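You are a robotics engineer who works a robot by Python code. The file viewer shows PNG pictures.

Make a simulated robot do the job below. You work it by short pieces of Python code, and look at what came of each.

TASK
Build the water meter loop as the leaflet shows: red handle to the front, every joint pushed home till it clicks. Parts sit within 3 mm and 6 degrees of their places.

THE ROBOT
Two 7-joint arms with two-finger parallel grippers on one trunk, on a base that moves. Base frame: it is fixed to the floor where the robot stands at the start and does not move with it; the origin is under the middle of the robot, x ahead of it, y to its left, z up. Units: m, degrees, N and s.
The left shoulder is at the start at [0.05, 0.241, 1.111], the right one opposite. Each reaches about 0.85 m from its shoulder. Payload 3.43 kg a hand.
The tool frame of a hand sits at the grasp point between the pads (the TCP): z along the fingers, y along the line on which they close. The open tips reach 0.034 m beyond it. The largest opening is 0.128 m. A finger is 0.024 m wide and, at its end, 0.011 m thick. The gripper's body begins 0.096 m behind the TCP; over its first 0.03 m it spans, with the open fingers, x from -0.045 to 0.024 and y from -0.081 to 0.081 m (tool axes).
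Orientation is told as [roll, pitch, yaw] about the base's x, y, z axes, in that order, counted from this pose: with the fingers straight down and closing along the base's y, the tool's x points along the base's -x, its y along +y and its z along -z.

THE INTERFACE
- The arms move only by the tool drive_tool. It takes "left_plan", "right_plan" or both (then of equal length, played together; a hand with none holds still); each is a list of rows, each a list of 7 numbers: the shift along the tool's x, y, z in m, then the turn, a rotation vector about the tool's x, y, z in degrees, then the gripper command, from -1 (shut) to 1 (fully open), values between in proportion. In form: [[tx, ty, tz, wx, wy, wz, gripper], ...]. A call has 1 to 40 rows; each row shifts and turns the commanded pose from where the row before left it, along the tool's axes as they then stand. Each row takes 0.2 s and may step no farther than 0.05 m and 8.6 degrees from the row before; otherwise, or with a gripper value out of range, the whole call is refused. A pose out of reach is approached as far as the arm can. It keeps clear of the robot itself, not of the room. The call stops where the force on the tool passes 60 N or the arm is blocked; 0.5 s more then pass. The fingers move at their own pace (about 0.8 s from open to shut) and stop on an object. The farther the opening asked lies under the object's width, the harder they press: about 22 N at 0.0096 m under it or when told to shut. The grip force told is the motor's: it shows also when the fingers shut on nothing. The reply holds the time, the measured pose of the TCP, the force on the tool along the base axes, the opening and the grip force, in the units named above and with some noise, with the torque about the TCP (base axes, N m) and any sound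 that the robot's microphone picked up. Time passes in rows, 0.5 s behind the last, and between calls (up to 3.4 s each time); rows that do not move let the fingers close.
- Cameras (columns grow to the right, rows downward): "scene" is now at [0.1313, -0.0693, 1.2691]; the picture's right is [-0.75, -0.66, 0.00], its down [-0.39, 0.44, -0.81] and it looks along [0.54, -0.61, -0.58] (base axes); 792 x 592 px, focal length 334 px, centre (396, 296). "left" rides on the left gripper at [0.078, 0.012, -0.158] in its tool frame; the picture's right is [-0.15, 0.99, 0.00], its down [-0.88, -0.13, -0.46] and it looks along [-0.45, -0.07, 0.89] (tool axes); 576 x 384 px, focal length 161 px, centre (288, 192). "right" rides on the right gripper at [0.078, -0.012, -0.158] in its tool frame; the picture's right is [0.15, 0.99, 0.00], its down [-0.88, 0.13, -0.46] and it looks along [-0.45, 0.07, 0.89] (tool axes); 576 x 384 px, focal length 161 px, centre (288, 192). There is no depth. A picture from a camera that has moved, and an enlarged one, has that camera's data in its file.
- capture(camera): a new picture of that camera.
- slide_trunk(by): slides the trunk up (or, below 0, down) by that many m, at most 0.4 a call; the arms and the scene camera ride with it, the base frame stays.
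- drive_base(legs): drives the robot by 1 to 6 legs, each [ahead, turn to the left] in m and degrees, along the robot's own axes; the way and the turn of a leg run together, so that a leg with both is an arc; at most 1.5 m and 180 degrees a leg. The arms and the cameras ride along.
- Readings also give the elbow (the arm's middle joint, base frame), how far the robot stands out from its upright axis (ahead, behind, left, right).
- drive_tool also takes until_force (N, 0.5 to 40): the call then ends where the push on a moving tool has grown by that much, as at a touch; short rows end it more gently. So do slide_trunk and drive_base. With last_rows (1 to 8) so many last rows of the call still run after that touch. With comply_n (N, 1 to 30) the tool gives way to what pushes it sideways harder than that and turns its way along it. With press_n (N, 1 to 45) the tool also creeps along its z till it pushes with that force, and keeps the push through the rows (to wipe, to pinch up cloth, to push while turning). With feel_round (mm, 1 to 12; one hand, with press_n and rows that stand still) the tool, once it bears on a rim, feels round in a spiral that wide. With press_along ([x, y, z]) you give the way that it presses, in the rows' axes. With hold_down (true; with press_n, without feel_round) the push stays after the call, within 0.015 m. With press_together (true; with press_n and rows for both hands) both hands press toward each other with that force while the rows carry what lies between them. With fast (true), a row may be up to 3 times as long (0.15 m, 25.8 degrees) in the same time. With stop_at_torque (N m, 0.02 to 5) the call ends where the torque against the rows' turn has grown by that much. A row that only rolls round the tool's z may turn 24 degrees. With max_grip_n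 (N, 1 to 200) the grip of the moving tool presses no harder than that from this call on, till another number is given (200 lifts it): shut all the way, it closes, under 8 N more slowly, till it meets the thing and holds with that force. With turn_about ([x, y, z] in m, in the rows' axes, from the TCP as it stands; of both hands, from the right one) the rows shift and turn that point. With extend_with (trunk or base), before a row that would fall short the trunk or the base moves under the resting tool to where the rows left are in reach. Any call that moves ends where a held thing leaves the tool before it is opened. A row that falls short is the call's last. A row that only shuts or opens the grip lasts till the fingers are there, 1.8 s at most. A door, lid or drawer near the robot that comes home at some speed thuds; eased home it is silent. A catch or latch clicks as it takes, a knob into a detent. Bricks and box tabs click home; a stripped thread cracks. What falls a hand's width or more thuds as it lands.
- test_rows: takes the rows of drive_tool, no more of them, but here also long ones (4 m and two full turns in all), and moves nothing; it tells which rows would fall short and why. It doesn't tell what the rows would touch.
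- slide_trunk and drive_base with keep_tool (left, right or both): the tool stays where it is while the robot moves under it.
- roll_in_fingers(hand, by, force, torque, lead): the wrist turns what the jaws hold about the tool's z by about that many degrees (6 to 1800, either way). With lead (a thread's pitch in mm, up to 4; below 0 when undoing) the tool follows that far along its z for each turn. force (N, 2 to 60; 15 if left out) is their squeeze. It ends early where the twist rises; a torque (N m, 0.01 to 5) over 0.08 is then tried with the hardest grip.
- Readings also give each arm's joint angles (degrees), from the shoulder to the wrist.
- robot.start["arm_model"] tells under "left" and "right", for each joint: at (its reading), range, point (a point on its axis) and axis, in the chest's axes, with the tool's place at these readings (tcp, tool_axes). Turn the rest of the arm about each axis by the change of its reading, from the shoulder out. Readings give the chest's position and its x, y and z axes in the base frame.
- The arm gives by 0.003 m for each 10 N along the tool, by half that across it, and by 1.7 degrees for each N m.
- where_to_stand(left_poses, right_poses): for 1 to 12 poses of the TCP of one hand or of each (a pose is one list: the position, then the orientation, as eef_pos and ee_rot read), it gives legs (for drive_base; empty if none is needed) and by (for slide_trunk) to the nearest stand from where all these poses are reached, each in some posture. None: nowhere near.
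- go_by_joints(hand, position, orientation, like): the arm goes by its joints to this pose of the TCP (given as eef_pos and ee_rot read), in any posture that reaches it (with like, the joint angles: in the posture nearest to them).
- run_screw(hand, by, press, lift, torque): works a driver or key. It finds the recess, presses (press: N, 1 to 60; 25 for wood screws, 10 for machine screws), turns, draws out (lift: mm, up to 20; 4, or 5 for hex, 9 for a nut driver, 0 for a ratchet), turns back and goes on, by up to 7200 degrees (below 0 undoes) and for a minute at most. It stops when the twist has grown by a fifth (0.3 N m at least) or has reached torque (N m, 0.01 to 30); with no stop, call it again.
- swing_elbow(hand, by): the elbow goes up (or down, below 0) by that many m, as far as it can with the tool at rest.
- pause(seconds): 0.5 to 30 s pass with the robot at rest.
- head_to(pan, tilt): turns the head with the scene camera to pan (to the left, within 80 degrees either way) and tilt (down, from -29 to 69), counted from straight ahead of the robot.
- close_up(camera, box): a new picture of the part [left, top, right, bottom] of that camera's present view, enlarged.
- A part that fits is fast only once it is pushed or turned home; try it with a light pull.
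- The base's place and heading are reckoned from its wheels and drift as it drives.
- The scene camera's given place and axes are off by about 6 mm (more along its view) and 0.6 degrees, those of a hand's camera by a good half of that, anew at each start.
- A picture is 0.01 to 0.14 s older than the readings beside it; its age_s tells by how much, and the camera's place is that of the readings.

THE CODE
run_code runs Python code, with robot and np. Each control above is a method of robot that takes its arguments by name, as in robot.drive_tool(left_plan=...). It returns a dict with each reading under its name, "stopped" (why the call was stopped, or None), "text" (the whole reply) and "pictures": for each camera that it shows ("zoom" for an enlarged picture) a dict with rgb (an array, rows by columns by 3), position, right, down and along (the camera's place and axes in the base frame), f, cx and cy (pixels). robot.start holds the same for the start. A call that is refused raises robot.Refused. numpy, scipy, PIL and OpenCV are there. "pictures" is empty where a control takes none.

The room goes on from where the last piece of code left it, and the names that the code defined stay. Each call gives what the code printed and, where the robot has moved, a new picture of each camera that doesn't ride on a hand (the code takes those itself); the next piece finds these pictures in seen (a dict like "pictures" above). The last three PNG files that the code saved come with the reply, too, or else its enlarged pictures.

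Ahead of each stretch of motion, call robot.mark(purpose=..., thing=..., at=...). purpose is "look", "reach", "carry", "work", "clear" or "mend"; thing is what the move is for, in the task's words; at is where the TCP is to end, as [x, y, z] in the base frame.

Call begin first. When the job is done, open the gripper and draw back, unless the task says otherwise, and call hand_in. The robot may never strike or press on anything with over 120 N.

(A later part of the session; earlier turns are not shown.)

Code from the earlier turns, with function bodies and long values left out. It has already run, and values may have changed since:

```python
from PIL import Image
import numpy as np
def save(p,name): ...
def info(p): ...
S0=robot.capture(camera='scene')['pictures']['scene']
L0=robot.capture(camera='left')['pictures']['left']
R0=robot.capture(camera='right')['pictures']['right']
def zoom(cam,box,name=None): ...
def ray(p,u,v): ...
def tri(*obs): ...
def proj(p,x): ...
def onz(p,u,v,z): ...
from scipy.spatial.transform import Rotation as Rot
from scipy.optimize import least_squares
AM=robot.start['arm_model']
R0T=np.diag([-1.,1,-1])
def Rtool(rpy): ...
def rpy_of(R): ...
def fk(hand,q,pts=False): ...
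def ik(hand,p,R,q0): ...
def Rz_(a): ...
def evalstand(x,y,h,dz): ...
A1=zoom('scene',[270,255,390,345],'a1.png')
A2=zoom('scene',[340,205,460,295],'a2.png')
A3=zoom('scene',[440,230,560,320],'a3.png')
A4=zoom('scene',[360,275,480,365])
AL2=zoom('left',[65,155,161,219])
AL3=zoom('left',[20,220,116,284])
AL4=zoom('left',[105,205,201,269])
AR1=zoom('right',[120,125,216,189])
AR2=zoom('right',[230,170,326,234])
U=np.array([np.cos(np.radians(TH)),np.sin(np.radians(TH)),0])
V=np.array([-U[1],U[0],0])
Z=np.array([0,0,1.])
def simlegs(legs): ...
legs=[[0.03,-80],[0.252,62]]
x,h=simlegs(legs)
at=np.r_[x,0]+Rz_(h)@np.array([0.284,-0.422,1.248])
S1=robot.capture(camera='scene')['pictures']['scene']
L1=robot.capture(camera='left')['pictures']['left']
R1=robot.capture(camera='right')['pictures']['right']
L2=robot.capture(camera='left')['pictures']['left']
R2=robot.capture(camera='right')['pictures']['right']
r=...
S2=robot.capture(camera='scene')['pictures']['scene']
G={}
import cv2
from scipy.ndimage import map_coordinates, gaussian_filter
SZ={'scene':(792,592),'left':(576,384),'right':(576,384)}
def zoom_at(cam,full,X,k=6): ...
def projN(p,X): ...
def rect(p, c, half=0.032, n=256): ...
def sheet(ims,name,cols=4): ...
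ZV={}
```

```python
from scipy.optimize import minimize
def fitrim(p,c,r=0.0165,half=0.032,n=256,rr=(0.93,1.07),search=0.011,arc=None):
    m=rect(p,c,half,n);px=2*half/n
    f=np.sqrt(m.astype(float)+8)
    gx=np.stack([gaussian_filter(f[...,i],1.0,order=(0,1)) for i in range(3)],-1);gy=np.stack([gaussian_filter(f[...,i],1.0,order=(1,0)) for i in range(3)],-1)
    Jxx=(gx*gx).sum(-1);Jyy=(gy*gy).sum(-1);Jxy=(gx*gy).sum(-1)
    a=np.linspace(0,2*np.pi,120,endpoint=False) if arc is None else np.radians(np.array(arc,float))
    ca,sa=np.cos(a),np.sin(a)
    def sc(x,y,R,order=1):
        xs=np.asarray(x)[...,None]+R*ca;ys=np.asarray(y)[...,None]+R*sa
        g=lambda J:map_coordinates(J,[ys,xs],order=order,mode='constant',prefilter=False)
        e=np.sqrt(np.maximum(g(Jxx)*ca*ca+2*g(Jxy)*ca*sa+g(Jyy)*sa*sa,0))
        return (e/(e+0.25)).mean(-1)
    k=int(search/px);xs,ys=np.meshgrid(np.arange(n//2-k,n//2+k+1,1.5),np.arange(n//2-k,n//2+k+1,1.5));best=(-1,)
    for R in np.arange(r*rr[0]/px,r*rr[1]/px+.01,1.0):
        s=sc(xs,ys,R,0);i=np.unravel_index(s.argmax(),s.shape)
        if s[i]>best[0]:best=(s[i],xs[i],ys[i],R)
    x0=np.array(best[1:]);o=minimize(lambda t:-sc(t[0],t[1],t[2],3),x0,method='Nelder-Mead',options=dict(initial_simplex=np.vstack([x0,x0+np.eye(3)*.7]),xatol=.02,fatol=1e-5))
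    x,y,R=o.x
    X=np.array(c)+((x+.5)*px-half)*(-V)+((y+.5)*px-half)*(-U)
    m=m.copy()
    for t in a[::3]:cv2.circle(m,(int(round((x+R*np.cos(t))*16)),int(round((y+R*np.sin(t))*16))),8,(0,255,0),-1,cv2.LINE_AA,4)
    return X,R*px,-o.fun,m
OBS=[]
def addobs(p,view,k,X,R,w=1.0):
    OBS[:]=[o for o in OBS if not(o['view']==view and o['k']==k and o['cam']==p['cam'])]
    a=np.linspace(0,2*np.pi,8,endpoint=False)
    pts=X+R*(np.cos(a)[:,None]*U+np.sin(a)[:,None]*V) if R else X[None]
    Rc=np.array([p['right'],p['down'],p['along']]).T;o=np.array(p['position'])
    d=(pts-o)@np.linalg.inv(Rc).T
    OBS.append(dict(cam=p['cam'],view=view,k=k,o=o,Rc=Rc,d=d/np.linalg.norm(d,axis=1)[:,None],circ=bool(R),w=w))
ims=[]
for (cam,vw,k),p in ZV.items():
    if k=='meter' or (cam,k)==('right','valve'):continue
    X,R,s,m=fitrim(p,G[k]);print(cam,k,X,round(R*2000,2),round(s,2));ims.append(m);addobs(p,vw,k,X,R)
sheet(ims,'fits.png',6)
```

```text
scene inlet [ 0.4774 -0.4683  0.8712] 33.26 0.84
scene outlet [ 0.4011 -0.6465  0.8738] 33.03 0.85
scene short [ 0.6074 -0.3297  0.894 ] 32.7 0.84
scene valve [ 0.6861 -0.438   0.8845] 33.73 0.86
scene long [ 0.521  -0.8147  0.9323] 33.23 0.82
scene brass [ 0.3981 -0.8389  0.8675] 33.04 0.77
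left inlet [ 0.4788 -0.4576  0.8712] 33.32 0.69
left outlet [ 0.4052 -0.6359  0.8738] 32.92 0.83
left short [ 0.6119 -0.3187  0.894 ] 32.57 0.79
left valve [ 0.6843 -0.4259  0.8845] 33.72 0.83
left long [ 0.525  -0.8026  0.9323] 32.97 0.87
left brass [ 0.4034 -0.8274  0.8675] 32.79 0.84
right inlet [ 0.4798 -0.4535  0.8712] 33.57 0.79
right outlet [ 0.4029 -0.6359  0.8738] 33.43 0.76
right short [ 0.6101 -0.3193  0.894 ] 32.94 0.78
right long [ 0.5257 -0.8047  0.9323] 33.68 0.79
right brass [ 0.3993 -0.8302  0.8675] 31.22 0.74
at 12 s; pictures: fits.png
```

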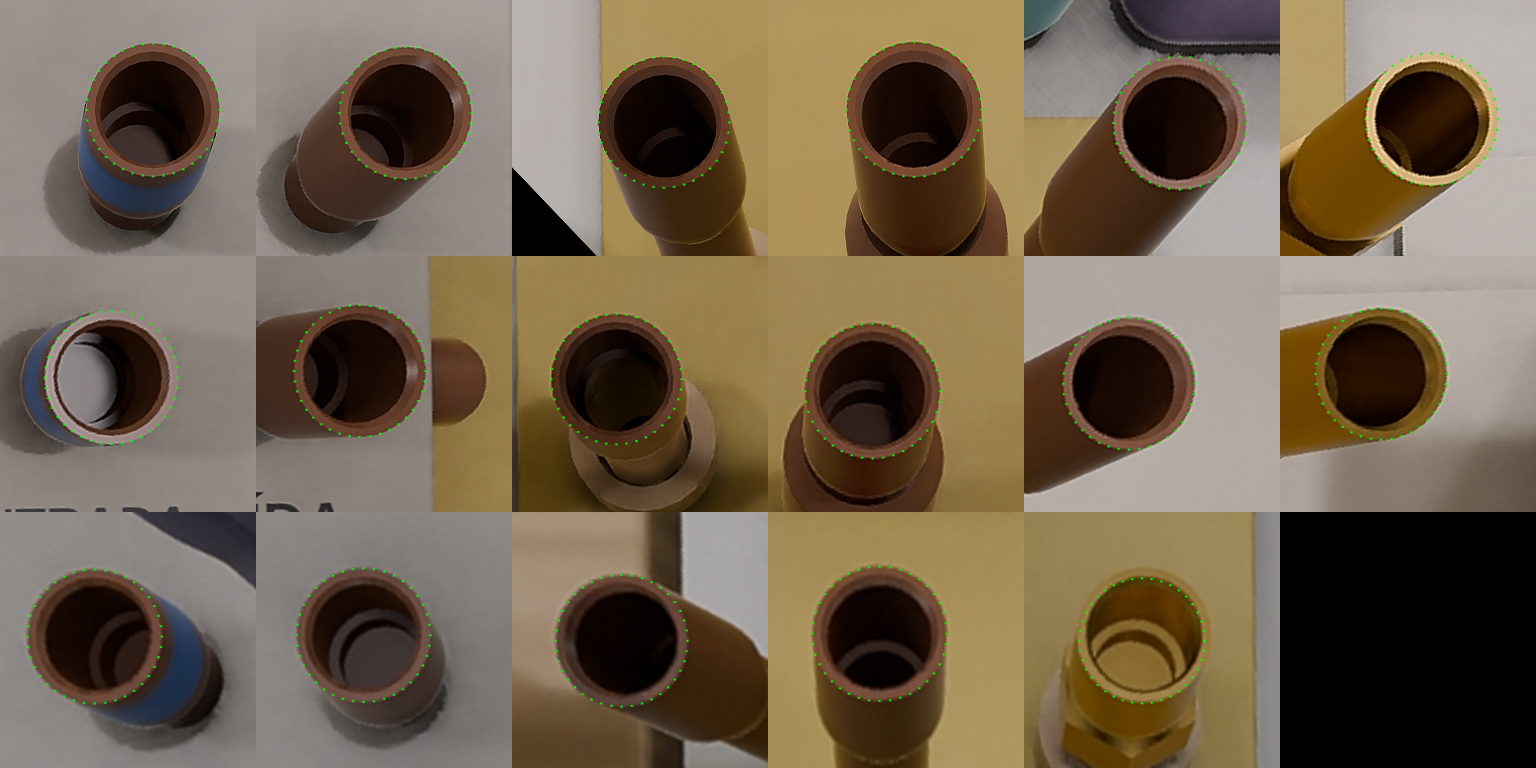

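```python
OBS[:]=[o for o in OBS if (o['cam'],o['k'])!=('right','brass')]
G0={'inlet':[0.471,-0.474,0.873],'outlet':[0.394,-0.655,0.873],'short':[0.606,-0.342,0.892],'valve':[0.685,-0.457,0.887],'brass':[0.389,-0.844,0.87]}
ims=[]
for p,cam,k in [(A1,'scene','short'),(A1,'scene','valve'),(A3,'scene','outlet'),(A3,'scene','brass'),(A4,'scene','inlet'),(AL2,'left','inlet'),(AL4,'left','valve'),(AR1,'right','brass'),(AR2,'right','inlet')]:
    p['cam']=cam;X,R,s,m=fitrim(p,np.array(G0[k]),half=0.04,n=256,search=0.02);print(cam,k,X,round(R*2000,2),round(s,2));ims.append(m);addobs(p,0,k,X,R,0.7)
sheet(ims,'fits.png',5)
CAMS=['scene','left','right']
PRI=[]  # extra priors: functions of the points
def BA(verbose=True,fprior=0.003):
    global CAL,P,RAD,VIEW,ODO
    keys=sorted({o['k'] for o in OBS});views=sorted({(o['cam'],o['view']) for o in OBS},key=str)
    n0=21;n1=n0+3*len(keys);n2=n1+6*len(views)
    x0=np.r_[np.zeros(21),np.concatenate([G[k] for k in keys])*1000,np.zeros(6*len(views)),16.5,0,0,0]
    def unpack(x):
        return ({c:x[7*i:7*i+7] for i,c in enumerate(CAMS)},{k:x[n0+3*i:n0+3*i+3]/1000 for i,k in enumerate(keys)},{v:x[n1+6*i:n1+6*i+6] for i,v in enumerate(views)},x[n2]/1000,x[n2+1:])
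    def f(x,det=False):
        cal,Pp,vw,rad,odo=unpack(x);res=[];D=[]
        for o in OBS:
            c=cal[o['cam']];w=vw[(o['cam'],o['view'])]
            org=o['o']+o['Rc']@c[:3]/1000+w[:3]/1000
            Rr=o['Rc']@Rot.from_rotvec(np.radians(c[3:6]+w[3:])).as_matrix()
            d=(o['d']*[1+c[6]/100,1+c[6]/100,1])@Rr.T
            X=Pp[o['k']]
            if o['view']==0: X=Rz_(odo[2])@X+np.r_[odo[:2],0]/1000
            h=org+d*((X[2]-org[2])/d[:,2])[:,None];cen=h.mean(0);dist=np.linalg.norm(X-org)
            e=cen-X;dd=(X-org)/dist;e=e-dd*(e@dd)
            sg=(0.00008+0.0003*dist)/o['w']
            res+=list(e/sg);er=0
            if o['circ']:
                er=np.linalg.norm(h-cen,axis=1).mean()-rad;res.append(er/(0.00008/o['w']))
            D.append((o['cam'],o['view'],o['k'],np.round(e*1000,2),round(er*1000,2)))
        if det:return D
        for cn,c in cal.items():
            s=1 if cn=='scene' else .55
            res+=list(c/np.array([4*s,4*s,6*s,.4*s,.4*s,.4*s,fprior*100]))
        for w in vw.values():res+=list(w/np.array([.6,.6,.6,.04,.04,.04]))
        res+=list(odo/[20,20,2]);res.append((Pp['inlet'][2]-Pp['outlet'][2])/0.0002)
        for g in PRI:res+=list(np.atleast_1d(g(Pp)))
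        return np.array(res)
    s=least_squares(f,x0,loss='soft_l1',f_scale=2.5,max_nfev=25)
    CAL,P,VIEW,RAD,ODO=unpack(s.x);sd=np.sqrt(np.diag(np.linalg.pinv(s.jac.T@s.jac)))
    print('cost',round(s.cost,1),'dia',round(RAD*2000,2),'odo',ODO)
    for c in CAMS:print(c,np.round(CAL[c],2))
    for i,k in enumerate(keys):print(k,P[k],np.round(sd[n0+3*i:n0+3*i+3],1));G[k]=P[k].copy()
    d=P['inlet']-P['outlet'];print('span',np.linalg.norm(d),np.degrees(np.arctan2(d[1],d[0]))-90)
    if verbose:
        for r in f(s.x,True):print(r)
BA()
```

```text
scene short [ 0.6052 -0.3409  0.892 ] 32.92 0.84
scene valve [ 0.6849 -0.4567  0.887 ] 33.9 0.84
scene outlet [ 0.3955 -0.6598  0.873 ] 33.2 0.84
scene brass [ 0.3881 -0.8464  0.87  ] 32.99 0.81
scene inlet [ 0.4731 -0.4808  0.873 ] 33.25 0.86
left inlet [ 0.4711 -0.4687  0.873 ] 33.05 0.87
left valve [ 0.6792 -0.4463  0.887 ] 33.53 0.86
right brass [ 0.3884 -0.8434  0.87  ] 31.39 0.8
right inlet [ 0.4728 -0.4688  0.873 ] 33.72 0.81
cost 22.1 dia 32.83 odo [-2.5414 -4.2409 -0.6503]
scene [-3.64  1.45 -6.98 -0.1  -0.11 -0.2   0.02]
left [-1.74 -0.   -2.86  0.03 -0.17  0.02  0.07]
right [ 0.08  0.04  3.36  0.03  0.07 -0.02 -0.16]
brass [ 0.3995 -0.8281  0.8724] [2.3 2.7 3.7]
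inlet [ 0.4756 -0.4577  0.8794] [2.1 1.8 3.3]
long [ 0.5208 -0.8012  0.9385] [2.4 2.4 3.3]
outlet [ 0.4017 -0.6361  0.8793] [2.1 1.9 3.3]
short [ 0.6096 -0.3207  0.8935] [2.5 2.2 3.3]
valve [ 0.676  -0.4252  0.8987] [2.8 2.  3.4]
span 0.19305316867787323 -22.525211049656534
('scene', 2, 'inlet', array([-0.05, -0.05, -0.  ]), np.float64(0.01))
('scene', 2, 'outlet', array([-0.02, -0.  , -0.  ]), np.float64(-0.01))
('scene', 2, 'short', array([0.04, 0.  , 0.03]), np.float64(0.02))
('scene', 2, 'valve', array([ 0.  , -0.04,  0.02]), np.float64(0.01))
('scene', 2, 'long', array([-0.06,  0.02, -0.06]), np.float64(0.03))
('scene', 2, 'brass', array([ 0.07,  0.09, -0.08]), np.float64(0.02))
('left', 2, 'inlet', array([ 0.04, -0.01,  0.  ]), np.float64(0.05))
('left', 2, 'outlet', array([ 0.13, -0.04, -0.  ]), np.float64(-0.01))
('left', 2, 'short', array([-0.04,  0.03, -0.01]), np.float64(-0.0))
('left', 2, 'valve', array([ 0.01,  0.03, -0.  ]), np.float64(-0.02))
('left', 2, 'long', array([-0.02,  0.03, -0.04]), np.float64(-0.02))
('left', 2, 'brass', array([-0.07, -0.04,  0.06]), np.float64(-0.02))
('right', 2, 'inlet', array([-0.01,  0.03,  0.01]), np.float64(0.01))
('right', 2, 'outlet', array([-0.11,  0.05, -0.04]), np.float64(0.01))
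('right', 2, 'short', array([ 0.01, -0.07, -0.04]), np.float64(-0.04))
('right', 2, 'long', array([ 0.07, -0.04,  0.06]), np.float64(0.06))
('scene', 0, 'short', array([0.03, 0.01, 0.04]), np.float64(0.02))
('scene', 0, 'valve', array([-0.02,  0.08, -0.11]), np.float64(0.04))
('scene', 0, 'outlet', array([-0.03, -0.01, -0.01]), np.float64(-0.01))
('scene', 0, 'brass', array([ 0.13, -0.03,  0.13]), np.float64(0.04))
('scene', 0, 'inlet', array([-0.05, -0.06,  0.02]), np.float64(-0.0))
('left', 0, 'inlet', array([-0.06,  0.02, -0.05]), np.float64(0.01))
('left', 0, 'valve', array([-0.02, -0.08,  0.1 ]), np.float64(-0.06))
('right', 0, 'brass', array([-0.06, -0.06,  0.03]), np.float64(-0.95))
('right', 0, 'inlet', array([0.1 , 0.09, 0.05]), np.float64(0.05))
at 12 s; pictures: fits.png
```

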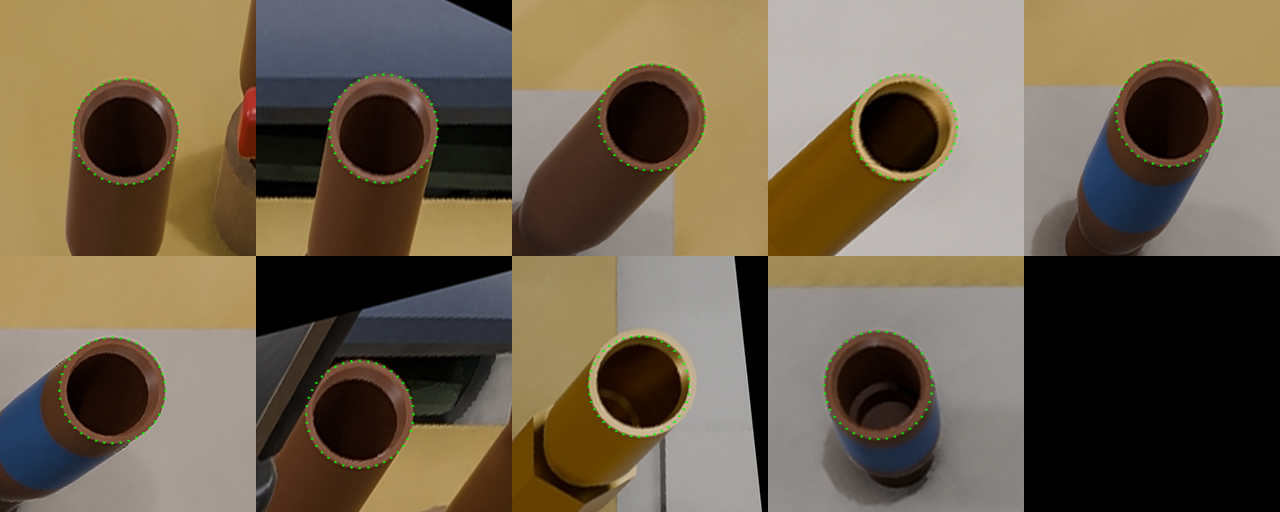

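```python
OBS[:]=[o for o in OBS if (o['cam'],o['k'])!=('right','brass')]
def corr(p,view=None,cam=None):
    cam=cam or p['cam'];c=CAL[cam];w=VIEW.get((cam,view),np.zeros(6));Rc=np.array([p['right'],p['down'],p['along']]).T
    q=dict(p);q['position']=np.array(p['position'])+Rc@c[:3]/1000+w[:3]/1000
    R=Rc@Rot.from_rotvec(np.radians(c[3:6]+w[3:])).as_matrix()
    if view==0:
        q['position']=Rz_(-ODO[2])@(q['position']-np.r_[ODO[:2],0]/1000);R=Rz_(-ODO[2])@R
    q['right'],q['down'],q['along']=R.T;q['f']=p['f']/(1+c[6]/100);return q
def side(p,c,z0,z1,half=0.035,px=0.00025,n=None,grid=True):
    # picture of the upright plane through c that faces the camera
    d=np.array(c)-p['position'];d[2]=0;d/=np.linalg.norm(d)
    if n is not None:d=np.array(n)
    e=np.array([d[1],-d[0],0]);s=np.arange(-half,half,px)+px/2;zs=np.arange(z1,z0,-px)-px/2
    X=np.r_[c[:2],0]+s[None,:,None]*e+zs[:,None,None]*Z;u,v=projN(p,X)
    m=cv2.remap(np.asarray(p['rgb']).astype('uint8'),(u-.5).astype('f4'),(v-.5).astype('f4'),cv2.INTER_CUBIC)
    if grid:
        for z in np.arange(np.ceil(z0*100),z1*100)/100:
            y=int(round((z1-z)/px));m[max(y-1,0):y,:14]=(0,255,0);m[max(y-1,0):y,::6]=(0,255,0);cv2.putText(m,'%.2f'%z,(0,y-3),0,.35,(0,255,0))
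        m[::6,m.shape[1]//2]=(0,255,0)
    return m
def draw(p,circs,lines=()):
    m=np.asarray(p['rgb']).astype('uint8').copy();a=np.linspace(0,2*np.pi,40,endpoint=False)
    for c,r in circs:
        u,v=projN(p,np.array(c)+r*(np.cos(a)[:,None]*U+np.sin(a)[:,None]*V))
        for x,y in zip(u,v):cv2.circle(m,(int((x-.5)*16),int((y-.5)*16)),10,(0,255,0),-1,cv2.LINE_AA,4)
    for a_,b_ in lines:
        u,v=projN(p,np.linspace(a_,b_,25))
        for x,y in zip(u,v):cv2.circle(m,(int((x-.5)*16),int((y-.5)*16)),10,(0,255,255),-1,cv2.LINE_AA,4)
    return m
ims=[side(corr(A1,0),G['short'],0.785,0.915),side(corr(A1,0),G['valve'],0.785,0.915),side(corr(A3,0),G['brass'],0.785,0.915),side(corr(A3,0),G['outlet'],0.785,0.915)]
sheet(ims,'sides.png',4)
A2['cam']='scene';AL3['cam']='left'
ims=[]
for p,vw in ((ZV[('scene',2,'meter')],2),(A2,0),(AL3,0)):
    c=G['meter'] if vw==2 else np.array([0.652,-0.662,0.915])
    X,R,s,m=fitrim(p,c,r=0.026,half=0.05,search=0.02,rr=(.95,1.08));print(X,R*2,s);ims.append(m);addobs(p,vw,'meter',X,0)
BA(False)
ims.append(rect(corr(ZV[('left',2,'valve')],2),G['valve']-Z*0.05-U*0.015,0.05))
ims.append(rect(corr(ZV[('scene',2,'valve')],2),G['valve']-Z*0.05-U*0.015,0.05))
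for cam in CAMS: ims.append(rect(corr(ZV[(cam,2,'brass')],2),G['brass']-Z*0.032,0.04))
sheet(ims,'fits.png',4)
```

```text
[ 0.6464 -0.6397  0.9277] 0.05202440878859102 0.9163986663262614
[ 0.6538 -0.6666  0.915 ] 0.05391161401214062 0.8840363253229544
[ 0.6502 -0.6523  0.915 ] 0.05331399530057135 0.8827436640634754
cost 6.1 dia 32.82 odo [-2.7988 -3.9504 -0.6572]
scene [-3.85  1.55 -7.43 -0.07 -0.1  -0.19  0.01]
left [-1.41  0.01 -3.13  0.02 -0.19  0.03  0.09]
right [-0.09 -0.01  3.68  0.01  0.14  0.01 -0.15]
brass [ 0.3995 -0.8269  0.8735] [2.3 2.8 3.9]
inlet [ 0.4757 -0.4574  0.88  ] [2.1 1.8 3.6]
long [ 0.5207 -0.8006  0.9392] [2.4 2.6 3.6]
meter [ 0.6544 -0.6358  0.9228] [2.9 2.2 3.7]
outlet [ 0.4017 -0.6356  0.8799] [2.1 1.9 3.6]
short [ 0.6095 -0.3204  0.8942] [2.6 2.2 3.6]
valve [ 0.6759 -0.4249  0.8993] [2.8 2.  3.7]
span 0.19294239222465953 -22.533382518184396
at 12 s; pictures: sides.png, fits.png
```

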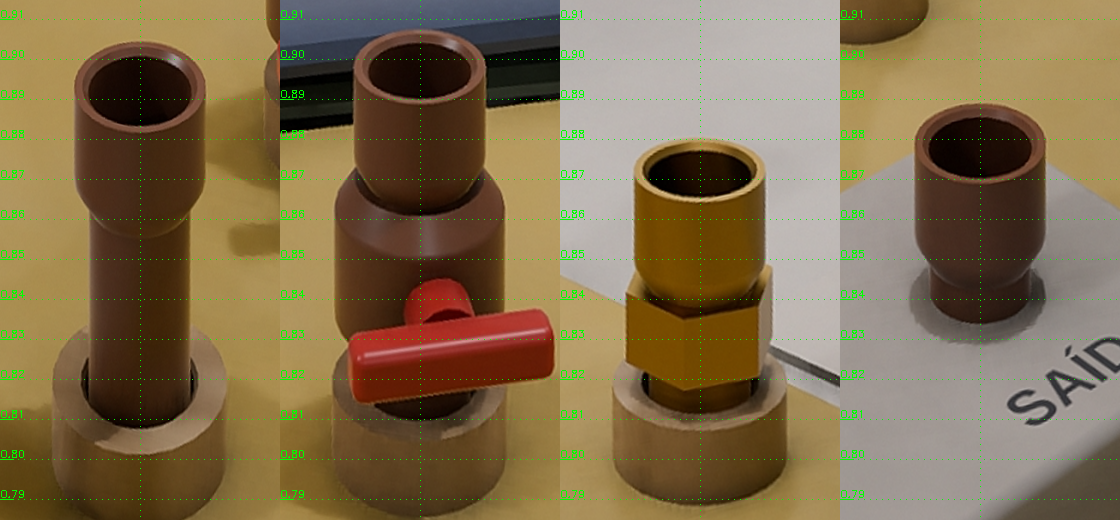

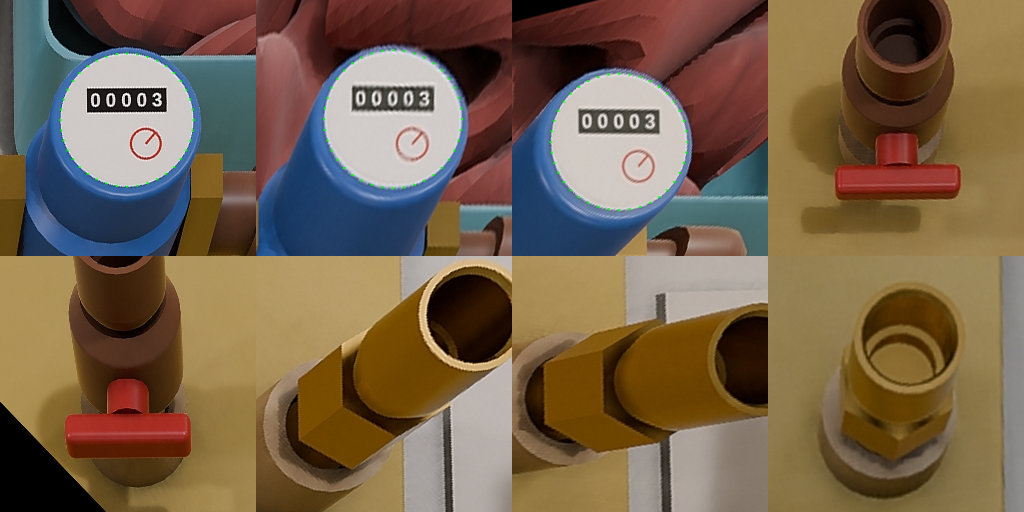

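```python
def camR(hand):
    s=1 if hand=='left' else -1
    p=L0 if hand=='left' else R0
    al=np.array([-0.078,-0.012*s,0.158]);
    # axes from the start picture, where the tool's axes are known
    Rt=np.array(AM[hand]['tool_axes']).T
    Rc=np.array([p['right'],p['down'],p['along']]).T
    return Rot.from_matrix(Rt.T@Rc).as_matrix()
RTC={h:camR(h) for h in ('left','right')}
print(RTC)
print(R0T@(np.array(L0['position'])-robot.start['left_eef_pos']),R0T@(np.array(R0['position'])-robot.start['right_eef_pos']))
print(R0T@(np.array(L0['position'])-np.array(AM['left']['tcp'])-robot.start['chest position']),R0T@(np.array(R0['position'])-np.array(AM['right']['tcp'])-robot.start['chest position']))
print(R0T@(np.array(L1['position'])-[0.441, -0.0087, 1.1316]),R0T@(np.array(R1['position'])-[0.284, -0.4232, 1.2468]))
print(Rtool([0,0,-21]).T@(np.array(L2['position'])-[0.577, -0.3612, 1.1324]),Rtool([0,0,-21.1]).T@(np.array(R2['position'])-[0.2806, -0.6904, 1.246]))
for p in (L0,L1,L2,R0,R1,R2,S0,S1):print(info(p))
ims=[]
for hand,full in (('left',L2),('right',R2)):
    for (u,v) in ((236,186),(349,170)) if hand=='left' else ((226,165),(342,183)):
        p=zoom(hand,[u-30,v-20,u+30,v+20]);p['cam']=hand;ZV[(hand,2,'f%d'%(u>288))]=p;ims.append(p['rgb'])
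sheet(ims,'fing.png',2)
ims=[]
for d in (0.018,0.020,0.022,0.024):
    p=corr(ZV[('right',2,'outlet')],2);m=rect(p,G['outlet']-Z*d,0.02);cv2.circle(m,(128,128),int(0.0105/0.04*256),(0,255,0));ims.append(m)
for d in (0.018,0.020,0.022,0.024):
    p=corr(ZV[('scene',2,'inlet')],2);m=rect(p,G['inlet']-Z*d,0.02);cv2.circle(m,(128,128),int(0.0105/0.04*256),(0,255,0));ims.append(m)
sheet(ims,'dep.png',4)
```

```text
{'left': array([[-0.1485, -0.8803, -0.4505],
       [ 0.9889, -0.1326, -0.0668],
       [-0.0009, -0.4554,  0.8903]]), 'right': array([[ 0.145 , -0.8809, -0.4505],
       [ 0.9894,  0.1288,  0.0666],
       [-0.0006, -0.4554,  0.8903]])}
[ 0.0782  0.0125 -0.157 ] [ 0.0791 -0.0119 -0.1563]
[ 0.0783  0.0117 -0.1569] [ 0.078  -0.0126 -0.1556]
[ 0.0782  0.0108 -0.1589] [ 0.0778 -0.01   -0.1565]
[ 0.0781  0.0118 -0.1583] [ 0.0787 -0.0105 -0.1589]
{'position': [0.3625, 0.0025, 1.2014], 'right': [0.1473, 0.9891, 0.0008], 'down': [0.8805, -0.1315, 0.4553], 'along': [0.4505, -0.0664, -0.8903], 'f': 161.3, 'cx': 288.0, 'cy': 192.0, 'age_s': 0.021}
{'position': [0.3628, 0.0021, 1.2905], 'right': [0.1441, 0.9895, -0.0011], 'down': [0.8809, -0.1278, 0.4558], 'along': [0.451, -0.0667, -0.8901], 'f': 161.3, 'cx': 288.0, 'cy': 192.0, 'age_s': 0.045}
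{'position': [0.5083, -0.3222, 1.2907], 'right': [0.4905, 0.8715, -0.0005], 'down': [0.7763, -0.4367, 0.4546], 'along': [0.396, -0.2234, -0.8907], 'f': 161.3, 'cx': 288.0, 'cy': 192.0, 'age_s': 0.035}
{'position': [0.205, -0.4343, 1.3139], 'right': [-0.1449, 0.9894, 0.0007], 'down': [0.8809, 0.1287, 0.4553], 'along': [0.4505, 0.0666, -0.8903], 'f': 161.3, 'cx': 288.0, 'cy': 192.0, 'age_s': 0.038}
{'position': [0.2062, -0.4332, 1.4033], 'right': [-0.1474, 0.9891, -0.0007], 'down': [0.8802, 0.1316, 0.4562], 'along': [0.4512, 0.0666, -0.8899], 'f': 161.3, 'cx': 288.0, 'cy': 192.0, 'age_s': 0.029}
{'position': [0.2034, -0.6719, 1.4049], 'right': [0.2219, 0.9751, -0.0009], 'down': [0.8681, -0.197, 0.4557], 'along': [0.4442, -0.1019, -0.8901], 'f': 161.3, 'cx': 288.0, 'cy': 192.0, 'age_s': 0.052}
{'position': [0.1313, -0.0693, 1.2691], 'right': [-0.7488, -0.6628, 0.0], 'down': [-0.3855, 0.4355, -0.8135], 'along': [0.5392, -0.6091, -0.5816], 'f': 334.2, 'cx': 396.0, 'cy': 296.0, 'age_s': 0.04}
{'position': [0.1316, -0.0694, 1.3586], 'right': [-0.7488, -0.6628, 0.0001], 'down': [-0.3857, 0.4356, -0.8133], 'along': [0.539, -0.609, -0.5818], 'f': 334.2, 'cx': 396.0, 'cy': 296.0, 'age_s': 0.03}
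at 12 s; pictures: fing.png, dep.png
```

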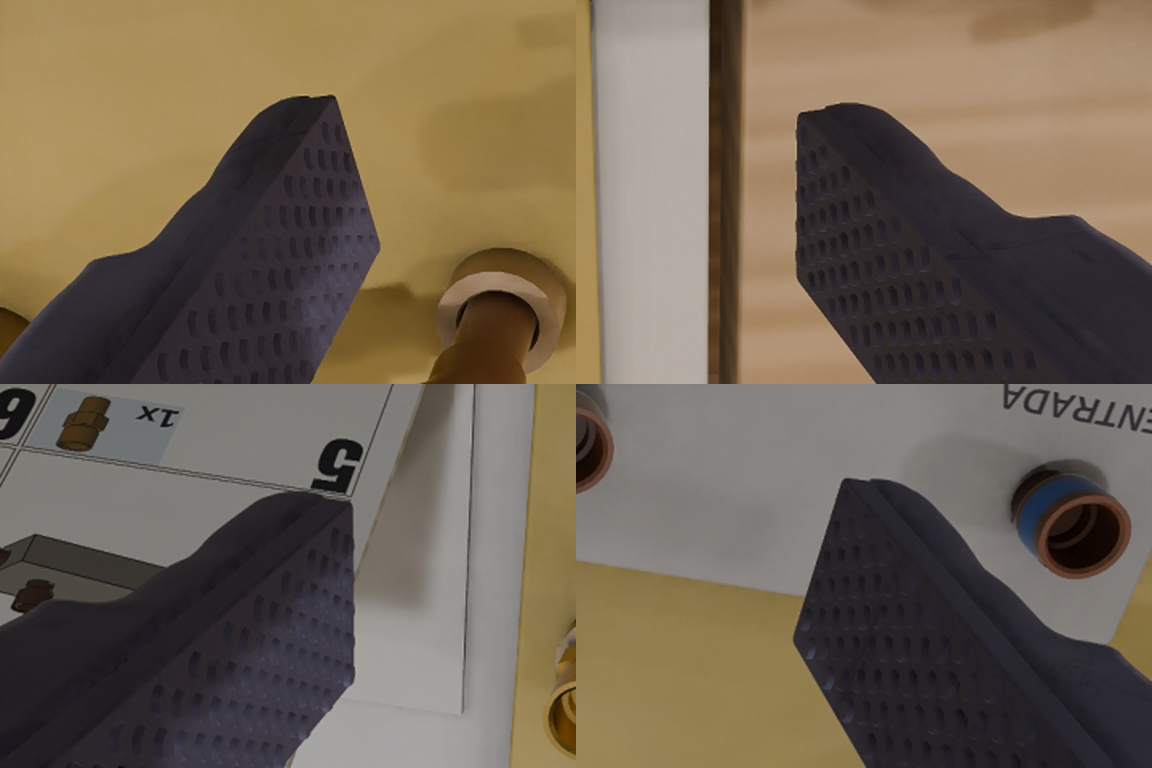

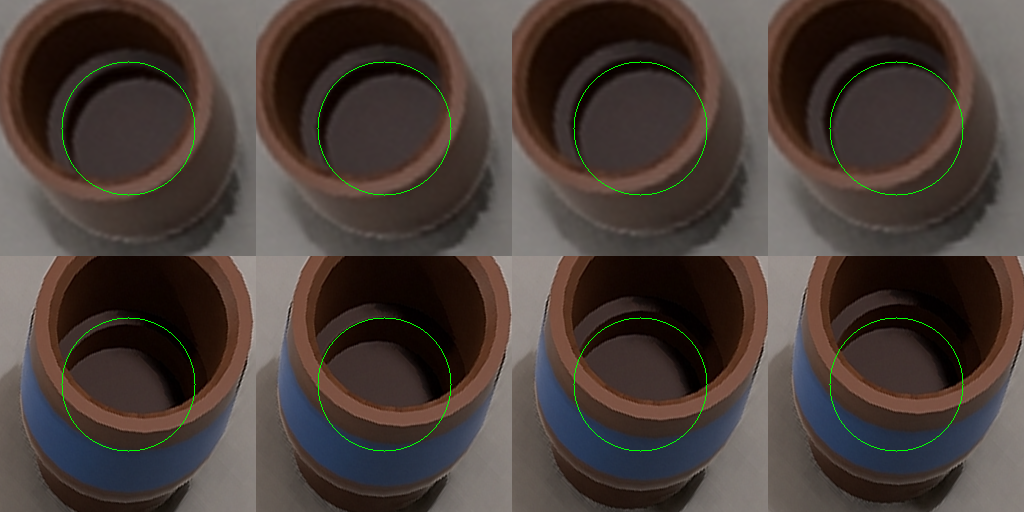

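```python
def nomcam(hand):
    s=1 if hand=='left' else -1
    al=np.array([-0.4508,-0.0666*s,0.8901]);al/=np.linalg.norm(al);ri=np.cross(al,Z);ri/=np.linalg.norm(ri);ri*=np.sign(ri[1]);return np.array([0.0782,0.0116*s,-0.1577]),np.array([ri,np.cross(al,ri),al]).T
NOM={h:nomcam(h) for h in ('left','right')}
FO=[]
for hand,k,u,v,sx in [('left',0,335,96,1),('left',0,381,247,-1),('left',1,223,112,1),('left',1,222,279,-1),('right',0,352,118,1),('right',0,354,297,-1),('right',1,268,94,1),('right',1,217,257,-1)]:
    p=ZV[(hand,2,'f%d'%k)];FO.append((hand,np.array([(u-p['cx'])/p['f'],(v-p['cy'])/p['f'],1]),sx,1 if k else -1))
    o,R=NOM[hand];d=R@FO[-1][1];print(hand,o+d*(0.034-o[2])/d[2])
def BA(verbose=False,fprior=0.001):
    global CAL,P,RAD,VIEW,ODO
    keys=sorted({o['k'] for o in OBS});views=sorted({(o['cam'],o['view']) for o in OBS},key=str)
    n0=21;n1=n0+3*len(keys);n2=n1+6*len(views)
    x0=np.r_[np.concatenate([CAL[c] for c in CAMS]),np.concatenate([G[k] for k in keys])*1000,np.zeros(6*len(views)),16.4,ODO,12,64,34]
    def unpack(x):
        return ({c:x[7*i:7*i+7] for i,c in enumerate(CAMS)},{k:x[n0+3*i:n0+3*i+3]/1000 for i,k in enumerate(keys)},{v:x[n1+6*i:n1+6*i+6] for i,v in enumerate(views)},x[n2]/1000,x[n2+1:n2+4])
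    def f(x,det=False):
        cal,Pp,vw,rad,odo=unpack(x);res=[];D=[]
        RV={v:Rot.from_rotvec(np.radians(cal[v[0]][3:6]+w[3:])).as_matrix() for v,w in vw.items()}
        for o in OBS:
            c=cal[o['cam']];w=vw[(o['cam'],o['view'])]
            org=o['o']+o['Rc']@c[:3]/1000+w[:3]/1000
            d=(o['d']*[1+c[6]/100,1+c[6]/100,1])@(o['Rc']@RV[(o['cam'],o['view'])]).T
            X=Pp[o['k']]
            if o['view']==0: X=Rz_(odo[2])@X+np.r_[odo[:2],0]/1000
            h=org+d*((X[2]-org[2])/d[:,2])[:,None];cen=h.mean(0);dist=np.linalg.norm(X-org)
            e=cen-X;dd=(X-org)/dist;e=e-dd*(e@dd)
            sg=(0.00005+0.0002*dist)/o['w']
            res+=list(e/sg);er=0
            if o['circ']:
                er=np.linalg.norm(h-cen,axis=1).mean()-rad;res.append(er/(0.00006/o['w']))
            if det:D.append((o['cam'],o['view'],o['k'],np.round(e*1000,2).tolist(),round(float(er)*1000,2)))
        if det:return D
        for cn,c in cal.items():
            s=1 if cn=='scene' else .55
            res+=list(c/np.array([4*s,4*s,6*s,.4*s,.4*s,.4*s,fprior*100]))
        for w in vw.values():res+=list(w/np.array([.5,.5,.5,.07,.07,.07]))
        res+=list(odo/[20,20,2]);res.append((Pp['inlet'][2]-Pp['outlet'][2])/0.0002)
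        fg=x[-3:];res+=list((fg-[12,64,34])/[1,.5,.5])
        for hand,d,sx,sy in FO:
            c=cal[hand];o,R=NOM[hand];o=o+R@c[:3]/1000;dd=R@Rot.from_rotvec(np.radians(c[3:6])).as_matrix()@(d*[1+c[6]/100,1+c[6]/100,1])
            h=(o+dd*(fg[2]/1000-o[2])/dd[2])*1000;res+=[(h[0]-sx*fg[0])/.3,(h[1]-sy*fg[1])/.3]
        for g in PRI:res+=list(np.atleast_1d(g(Pp)))
        return np.array(res)
    s=least_squares(f,x0,loss='soft_l1',f_scale=2.5,max_nfev=12,x_scale='jac')
    CAL,P,VIEW,RAD,ODO=unpack(s.x);sd=np.sqrt(np.diag(np.linalg.pinv(s.jac.T@s.jac)))
    print('cost',round(s.cost,1),'dia',round(RAD*2000,2),'finger',s.x[-3:])
    for c in CAMS:print(c,np.round(CAL[c],2))
    for i,k in enumerate(keys):print(k,P[k],np.round(sd[n0+3*i:n0+3*i+3],1));G[k]=P[k].copy()
    d=P['inlet']-P['outlet'];print('span',round(np.linalg.norm(d),4),round(np.degrees(np.arctan2(d[1],d[0]))-90,2))
    for r in f(s.x,True):
        if verbose or np.linalg.norm(r[3])>0.35 or abs(r[4])>.15:print(r)
BA()
```

```text
left [ 0.0125 -0.0586  0.034 ]
left [-0.0102 -0.0585  0.034 ]
left [0.0125 0.0687 0.034 ]
left [-0.0106  0.0687  0.034 ]
right [ 0.0178 -0.07    0.034 ]
right [-0.0064 -0.0699  0.034 ]
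right [0.0175 0.0634 0.034 ]
right [-0.0066  0.0634  0.034 ]
cost 14.2 dia 32.4 finger [11.5999 64.2129 34.1295]
scene [-6.64  0.72 -1.7  -0.03 -0.15 -0.22 -0.  ]
left [-4.19  1.5  -0.94 -0.04 -0.16 -0.06 -0.01]
right [ 1.72  4.75 10.22  0.1   0.16 -0.05  0.  ]
brass [ 0.4029 -0.8243  0.877 ] [1.  1.1 1.8]
inlet [ 0.4777 -0.4593  0.8833] [0.9 0.6 1.6]
long [ 0.5225 -0.798   0.942 ] [1.  0.8 1.7]
meter [ 0.6546 -0.6354  0.9256] [1.2 0.9 1.8]
outlet [ 0.405  -0.6354  0.8833] [0.9 0.6 1.6]
short [ 0.6097 -0.3239  0.8974] [0.9 0.7 1.7]
valve [ 0.6754 -0.427   0.9024] [1.  0.7 1.7]
span 0.1905 -22.45
at 12 s; pictures: none, as the robot has not moved
```

```python
CMD={'left':[np.array([0.5769,-0.3612,1.1326]),Rtool([0,0,-21.0]),0.128],'right':[np.array([0.2806,-0.6898,1.2465]),Rtool([0,0,-21.15]),0.128]}
LAST={}
def gcmd(w):return float(np.clip(2*w/0.128-1,-1,1))
def curve(pts,blend):
    pts=[np.array(p,float) for p in pts];out=[pts[0]]
    for i in range(1,len(pts)-1):
        a,b,c=pts[i-1:i+2];la=np.linalg.norm(b-a);lc=np.linalg.norm(c-b)
        bl=blend[i-1] if isinstance(blend,(list,tuple)) else blend
        ra=min(bl,la*(1 if i==1 else .5));rc=min(bl,lc*(1 if i==len(pts)-2 else .5))
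        s=b+(a-b)/la*ra;e=b+(c-b)/lc*rc
        out+=[(1-t)**2*s+2*t*(1-t)*b+t*t*e for t in np.linspace(0,1,20)]
    out.append(pts[-1]);out=np.array(out);return out,np.r_[0,np.cumsum(np.linalg.norm(np.diff(out,axis=0),axis=1))]
def plan(hand,pts,R=None,w=None,blend=0.04,step=0.03,n=None,rspan=(0,1),wspan=(0,.7),start=None):
    p0,R0_,w0=start or CMD[hand];R=R0_ if R is None else R;w=w0 if w is None else w
    c,s=curve([p0]+list(pts),blend);rv=Rot.from_matrix(R@R0_.T).as_rotvec()
    if n is None:n=int(max(2,np.ceil(s[-1]/step*1.3)+1,np.ceil(np.degrees(np.linalg.norm(rv))/(rspan[1]-rspan[0])/7.5*1.4)))
    t=np.arange(1,n+1)/n;e=0.3*t+0.7*(3*t*t-2*t**3);out=[]
    for f in e:
        p=np.array([np.interp(f*s[-1],s,c[:,i]) for i in range(3)])
        fr=np.clip((f-rspan[0])/(rspan[1]-rspan[0]),0,1);fw=np.clip((f-wspan[0])/(wspan[1]-wspan[0]),0,1)
        out.append([p,Rot.from_rotvec(rv*fr).as_matrix()@R0_,w0+(w-w0)*fw])
    return out
def torows(hand,poses):
    p,R,_=CMD[hand];rows=[]
    for q,Q,w in poses:
        rows.append([*map(float,R.T@(q-p)),*map(float,np.degrees(Rot.from_matrix(R.T@Q).as_rotvec())),gcmd(w)]);p,R=q,Q
    return rows
def brief(r,hands):
    for h in hands:print(h,'pos',r[h+'_eef_pos'],'rot',r[h+'_ee_rot'],'F',r[h+'_force'],'T',r[h+'_ft_torque'],'w',r[h+'_grip_width'],'g',r[h+'_gripper_force'],'q',r[h+'_joint angles'],'cmd',CMD[h][0])
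    skip=('left_','right_','trunk','robot x','stands','chest','head pan','t:')
    print('t',r['t'],[l for l in r['text'].split('\n') if not l.startswith(skip) or 'mean' in l])
def test(**pl):
    print(robot.test_rows(**{h+'_plan':torows(h,v) for h,v in pl.items()})['text'])
def run(left=None,right=None,**kw):
    pl={h:list(v) for h,v in (('left',left),('right',right)) if v}
    n=max(map(len,pl.values()))
    for h in pl:pl[h]+=[pl[h][-1]]*(n-len(pl[h]))
    r=robot.drive_tool(**{h+'_plan':torows(h,v) for h,v in pl.items()},**kw)
    for h,v in pl.items():
        CMD[h]=[v[-1][0].copy(),v[-1][1].copy(),v[-1][2]]
        if r['stopped'] or any(k in kw for k in('press_n','comply_n')):
            CMD[h][0]=np.array(r[h+'_eef_pos']);CMD[h][1]=Rtool(r[h+'_ee_rot'])
    LAST.update(r);brief(r,pl);return r
g=G['short']-Z*0.012
pl=plan('left',[g+Z*0.09,g],w=0.066,blend=0.04)
test(left=pl)
robot.mark(purpose='reach',thing='short pipe',at=g.tolist())
r=run(left=pl);print(r['pictures'].keys())
VN=[2]
def look(cam,keys,name='fits.png',pts=None,add=True,search=0.005,k=None,arcs={}):
    VN[0]+=1;full=robot.capture(camera=cam)['pictures'][cam];full['cam']=cam;ims=[];ZV[(cam,VN[0],'full')]=full
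    for kk in keys:
        c=G[kk];dist=np.linalg.norm(c-np.array(full['position']))
        p=zoom_at(cam,full,c,k or (6 if dist>0.14 else 4));ZV[(cam,VN[0],kk)]=p
        c0=onz(p,*proj(corr(p),c),c[2]);r0=RAD*(p['position'][2]-c[2])/(corr(p)['position'][2]-c[2])
        X,R,s,m=fitrim(p,c0,r=r0,rr=(.97,1.035),search=search,arc=arcs.get(kk));print(cam,VN[0],kk,'off',np.round((X-c0)*1000,2),'dia',round(R/r0*RAD*2000,2),round(s,2));ims.append(m)
        if add:addobs(p,VN[0],kk,X,R)
    if ims:sheet(ims,name,min(4,len(ims)))
    save(full,cam+'.png');return full
look('left',['short','inlet','outlet']);BA()
```

```text
every row is in reach
left pos [0.6086, -0.3234, 0.885] rot [0.1, 0.1, -21.0] F [-0.3, 0.0, 0.3] T [-0.02, 0.02, 0.03] w 0.0658 g 0.1 q [84.3, 17.1, -97.1, 88.8, 84.8, -81.3, 72.6] cmd [ 0.6097 -0.3239  0.8854]
t 15.4 ["left joints allow a turn about the tool's z of: [240.0, -100.0]", 'stops so far: 1']
dict_keys([])
left 3 short off [ 0.91 -0.66  0.  ] dia 32.59 0.89
left 3 inlet off [ 0.12 -1.02  0.  ] dia 32.37 0.86
left 3 outlet off [6.4  2.56 0.  ] dia 31.43 0.0
cost 93.2 dia 32.33 finger [11.6212 64.2958 34.0055]
scene [-6.62  0.8  -1.78  0.13 -0.17 -0.22 -0.  ]
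left [-3.29  1.28 -1.31 -0.13 -0.4  -0.05 -0.01]
right [ 1.68  4.4   9.77 -0.03  0.19 -0.13  0.  ]
brass [ 0.4033 -0.8235  0.8803] [0.9 1.  1.6]
inlet [ 0.4773 -0.4596  0.8859] [0.7 0.5 1.5]
long [ 0.5225 -0.7973  0.9449] [0.9 0.7 1.5]
meter [ 0.6535 -0.6346  0.929 ] [1.  0.8 1.6]
outlet [ 0.4055 -0.6356  0.8856] [0.7 0.6 1.5]
short [ 0.609  -0.3247  0.8998] [0.7 0.5 1.5]
valve [ 0.6744 -0.4273  0.9051] [0.8 0.6 1.6]
span 0.19 -22.2
('left', 2, 'inlet', [0.43, -0.01, -0.03], 0.02)
('left', 3, 'inlet', [-1.08, 0.3, 0.11], 0.14)
('left', 3, 'outlet', [0.99, -0.26, -0.26], 0.06)
at 15 s; pictures: scene, fits.png, left.png
```

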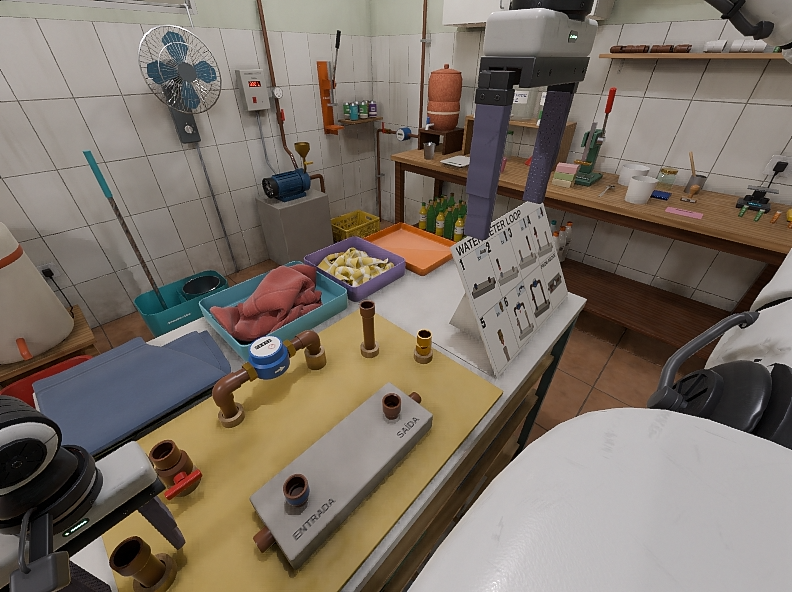

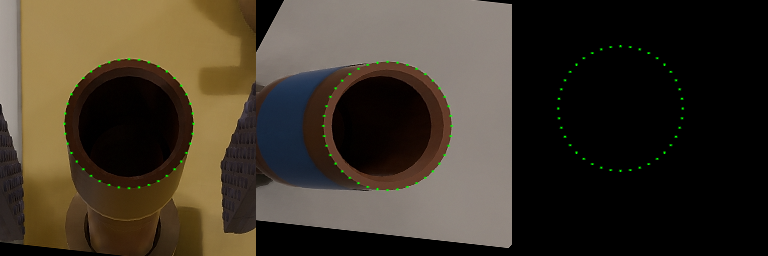

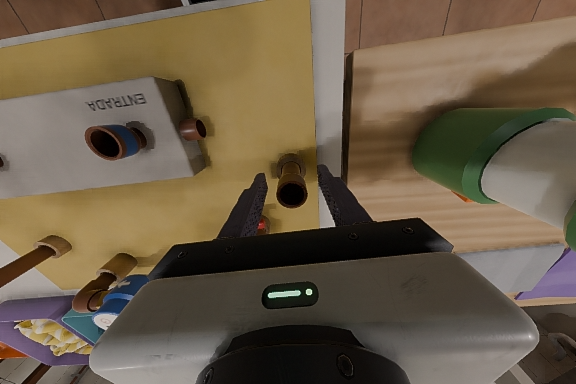

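```python
def drop(cam,view,k):OBS[:]=[o for o in OBS if (o['cam'],o['view'],o['k'])!=(cam,view,k)]
drop('left',3,'outlet');BA()
def toolpose(hand,view):
    p=ZV[(hand,view,'full')];w=VIEW.get((hand,view),np.zeros(6));Rc=np.array([p['right'],p['down'],p['along']]).T@Rot.from_rotvec(np.radians(w[3:])).as_matrix()
    o,R=NOM[hand];Rt=Rot.from_matrix(Rc@R.T).as_matrix();return np.array(p['position'])+w[:3]/1000-Rt@o,Rt
tp,Rt=toolpose('left',3);print(tp,rpy_of(Rt),'in tool',Rt.T@(G['short']-tp))
```

```text
cost 21.0 dia 32.33 finger [11.6231 64.3019 34.0167]
scene [-6.65  0.79 -2.03  0.13 -0.16 -0.21  0.03]
left [-3.4   1.28 -1.33 -0.12 -0.37 -0.08 -0.03]
right [ 1.67  4.4   9.74 -0.03  0.19 -0.11  0.01]
brass [ 0.403  -0.8234  0.8804] [0.9 1.  1.6]
inlet [ 0.4776 -0.4597  0.8857] [0.7 0.5 1.5]
long [ 0.5222 -0.7973  0.945 ] [0.9 0.7 1.5]
meter [ 0.6535 -0.6347  0.9289] [1.  0.8 1.6]
outlet [ 0.4051 -0.6354  0.8857] [0.7 0.6 1.5]
short [ 0.6091 -0.3246  0.8997] [0.7 0.5 1.5]
valve [ 0.6745 -0.4273  0.9052] [0.8 0.6 1.6]
span 0.1901 -22.43
[ 0.6096 -0.3245  0.885 ] [  0.0326   0.0137 -21.0552] in tool [ 0.0003 -0.0003 -0.0147]
at 15 s; pictures: none, as the robot has not moved
```

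```python
def grip(hand,w,n=1,**kw):
    p,R,_=CMD[hand];return run(**{hand:[[p,R,w]]*n},**kw)
r=grip('left',0.0)
p=CMD['left'][0];tg=G['inlet']+Z*0.087
robot.mark(purpose='carry',thing='short pipe',at=tg.tolist())
pl=plan('left',[np.r_[p[:2],0.992],np.r_[tg[:2],0.992],tg],blend=[0.07,0.019],step=0.025)
test(left=pl)
if 0.026<r['left_grip_width']<0.036:
    r=run(left=pl)
    full=robot.capture(camera='left')['pictures']['left'];full['cam']='left';save(full,'left.png')
    a=zoom_at('left',full,G['inlet']+Z*0.04,4);b=zoom_at('right',R2,G['inlet']+Z*0.02,6);sheet([a['rgb'],b['rgb']],'ab.png',2)
    c=zoom_at('scene',S2,G['inlet']+Z*0.03,5);save(c,'c.png')
```

```text
left pos [0.6095, -0.3238, 0.8853] rot [0.1, 0.1, -21.0] F [0.5, 0.3, -0.3] T [-0.01, -0.02, 0.01] w 0.0313 g 21.5 q [84.4, 17.1, -97.0, 88.9, 84.8, -81.3, 72.6] cmd [ 0.6097 -0.3239  0.8854]
t 16.3 ['left_mean force: [0.07, -0.17, 0.19]', 'right_mean force: [0.1, -0.24, 0.18]', "left joints allow a turn about the tool's z of: [240.0, -100.0]", 'stops so far: 1']
every row is in reach
left pos [0.4766, -0.4604, 0.973] rot [-0.1, -0.2, -21.0] F [-0.1, 0.3, 0.6] T [0.01, 0.0, -0.02] w 0.031 g 21.7 q [92.3, -11.0, -90.8, 76.7, 92.3, -89.1, 87.7] cmd [ 0.4776 -0.4597  0.9727]
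t 20.0 ["left joints allow a turn about the tool's z of: [260.0, -80.0]", 'stops so far: 1']
at 20 s; pictures: scene, left.png, ab.png, c.png
```

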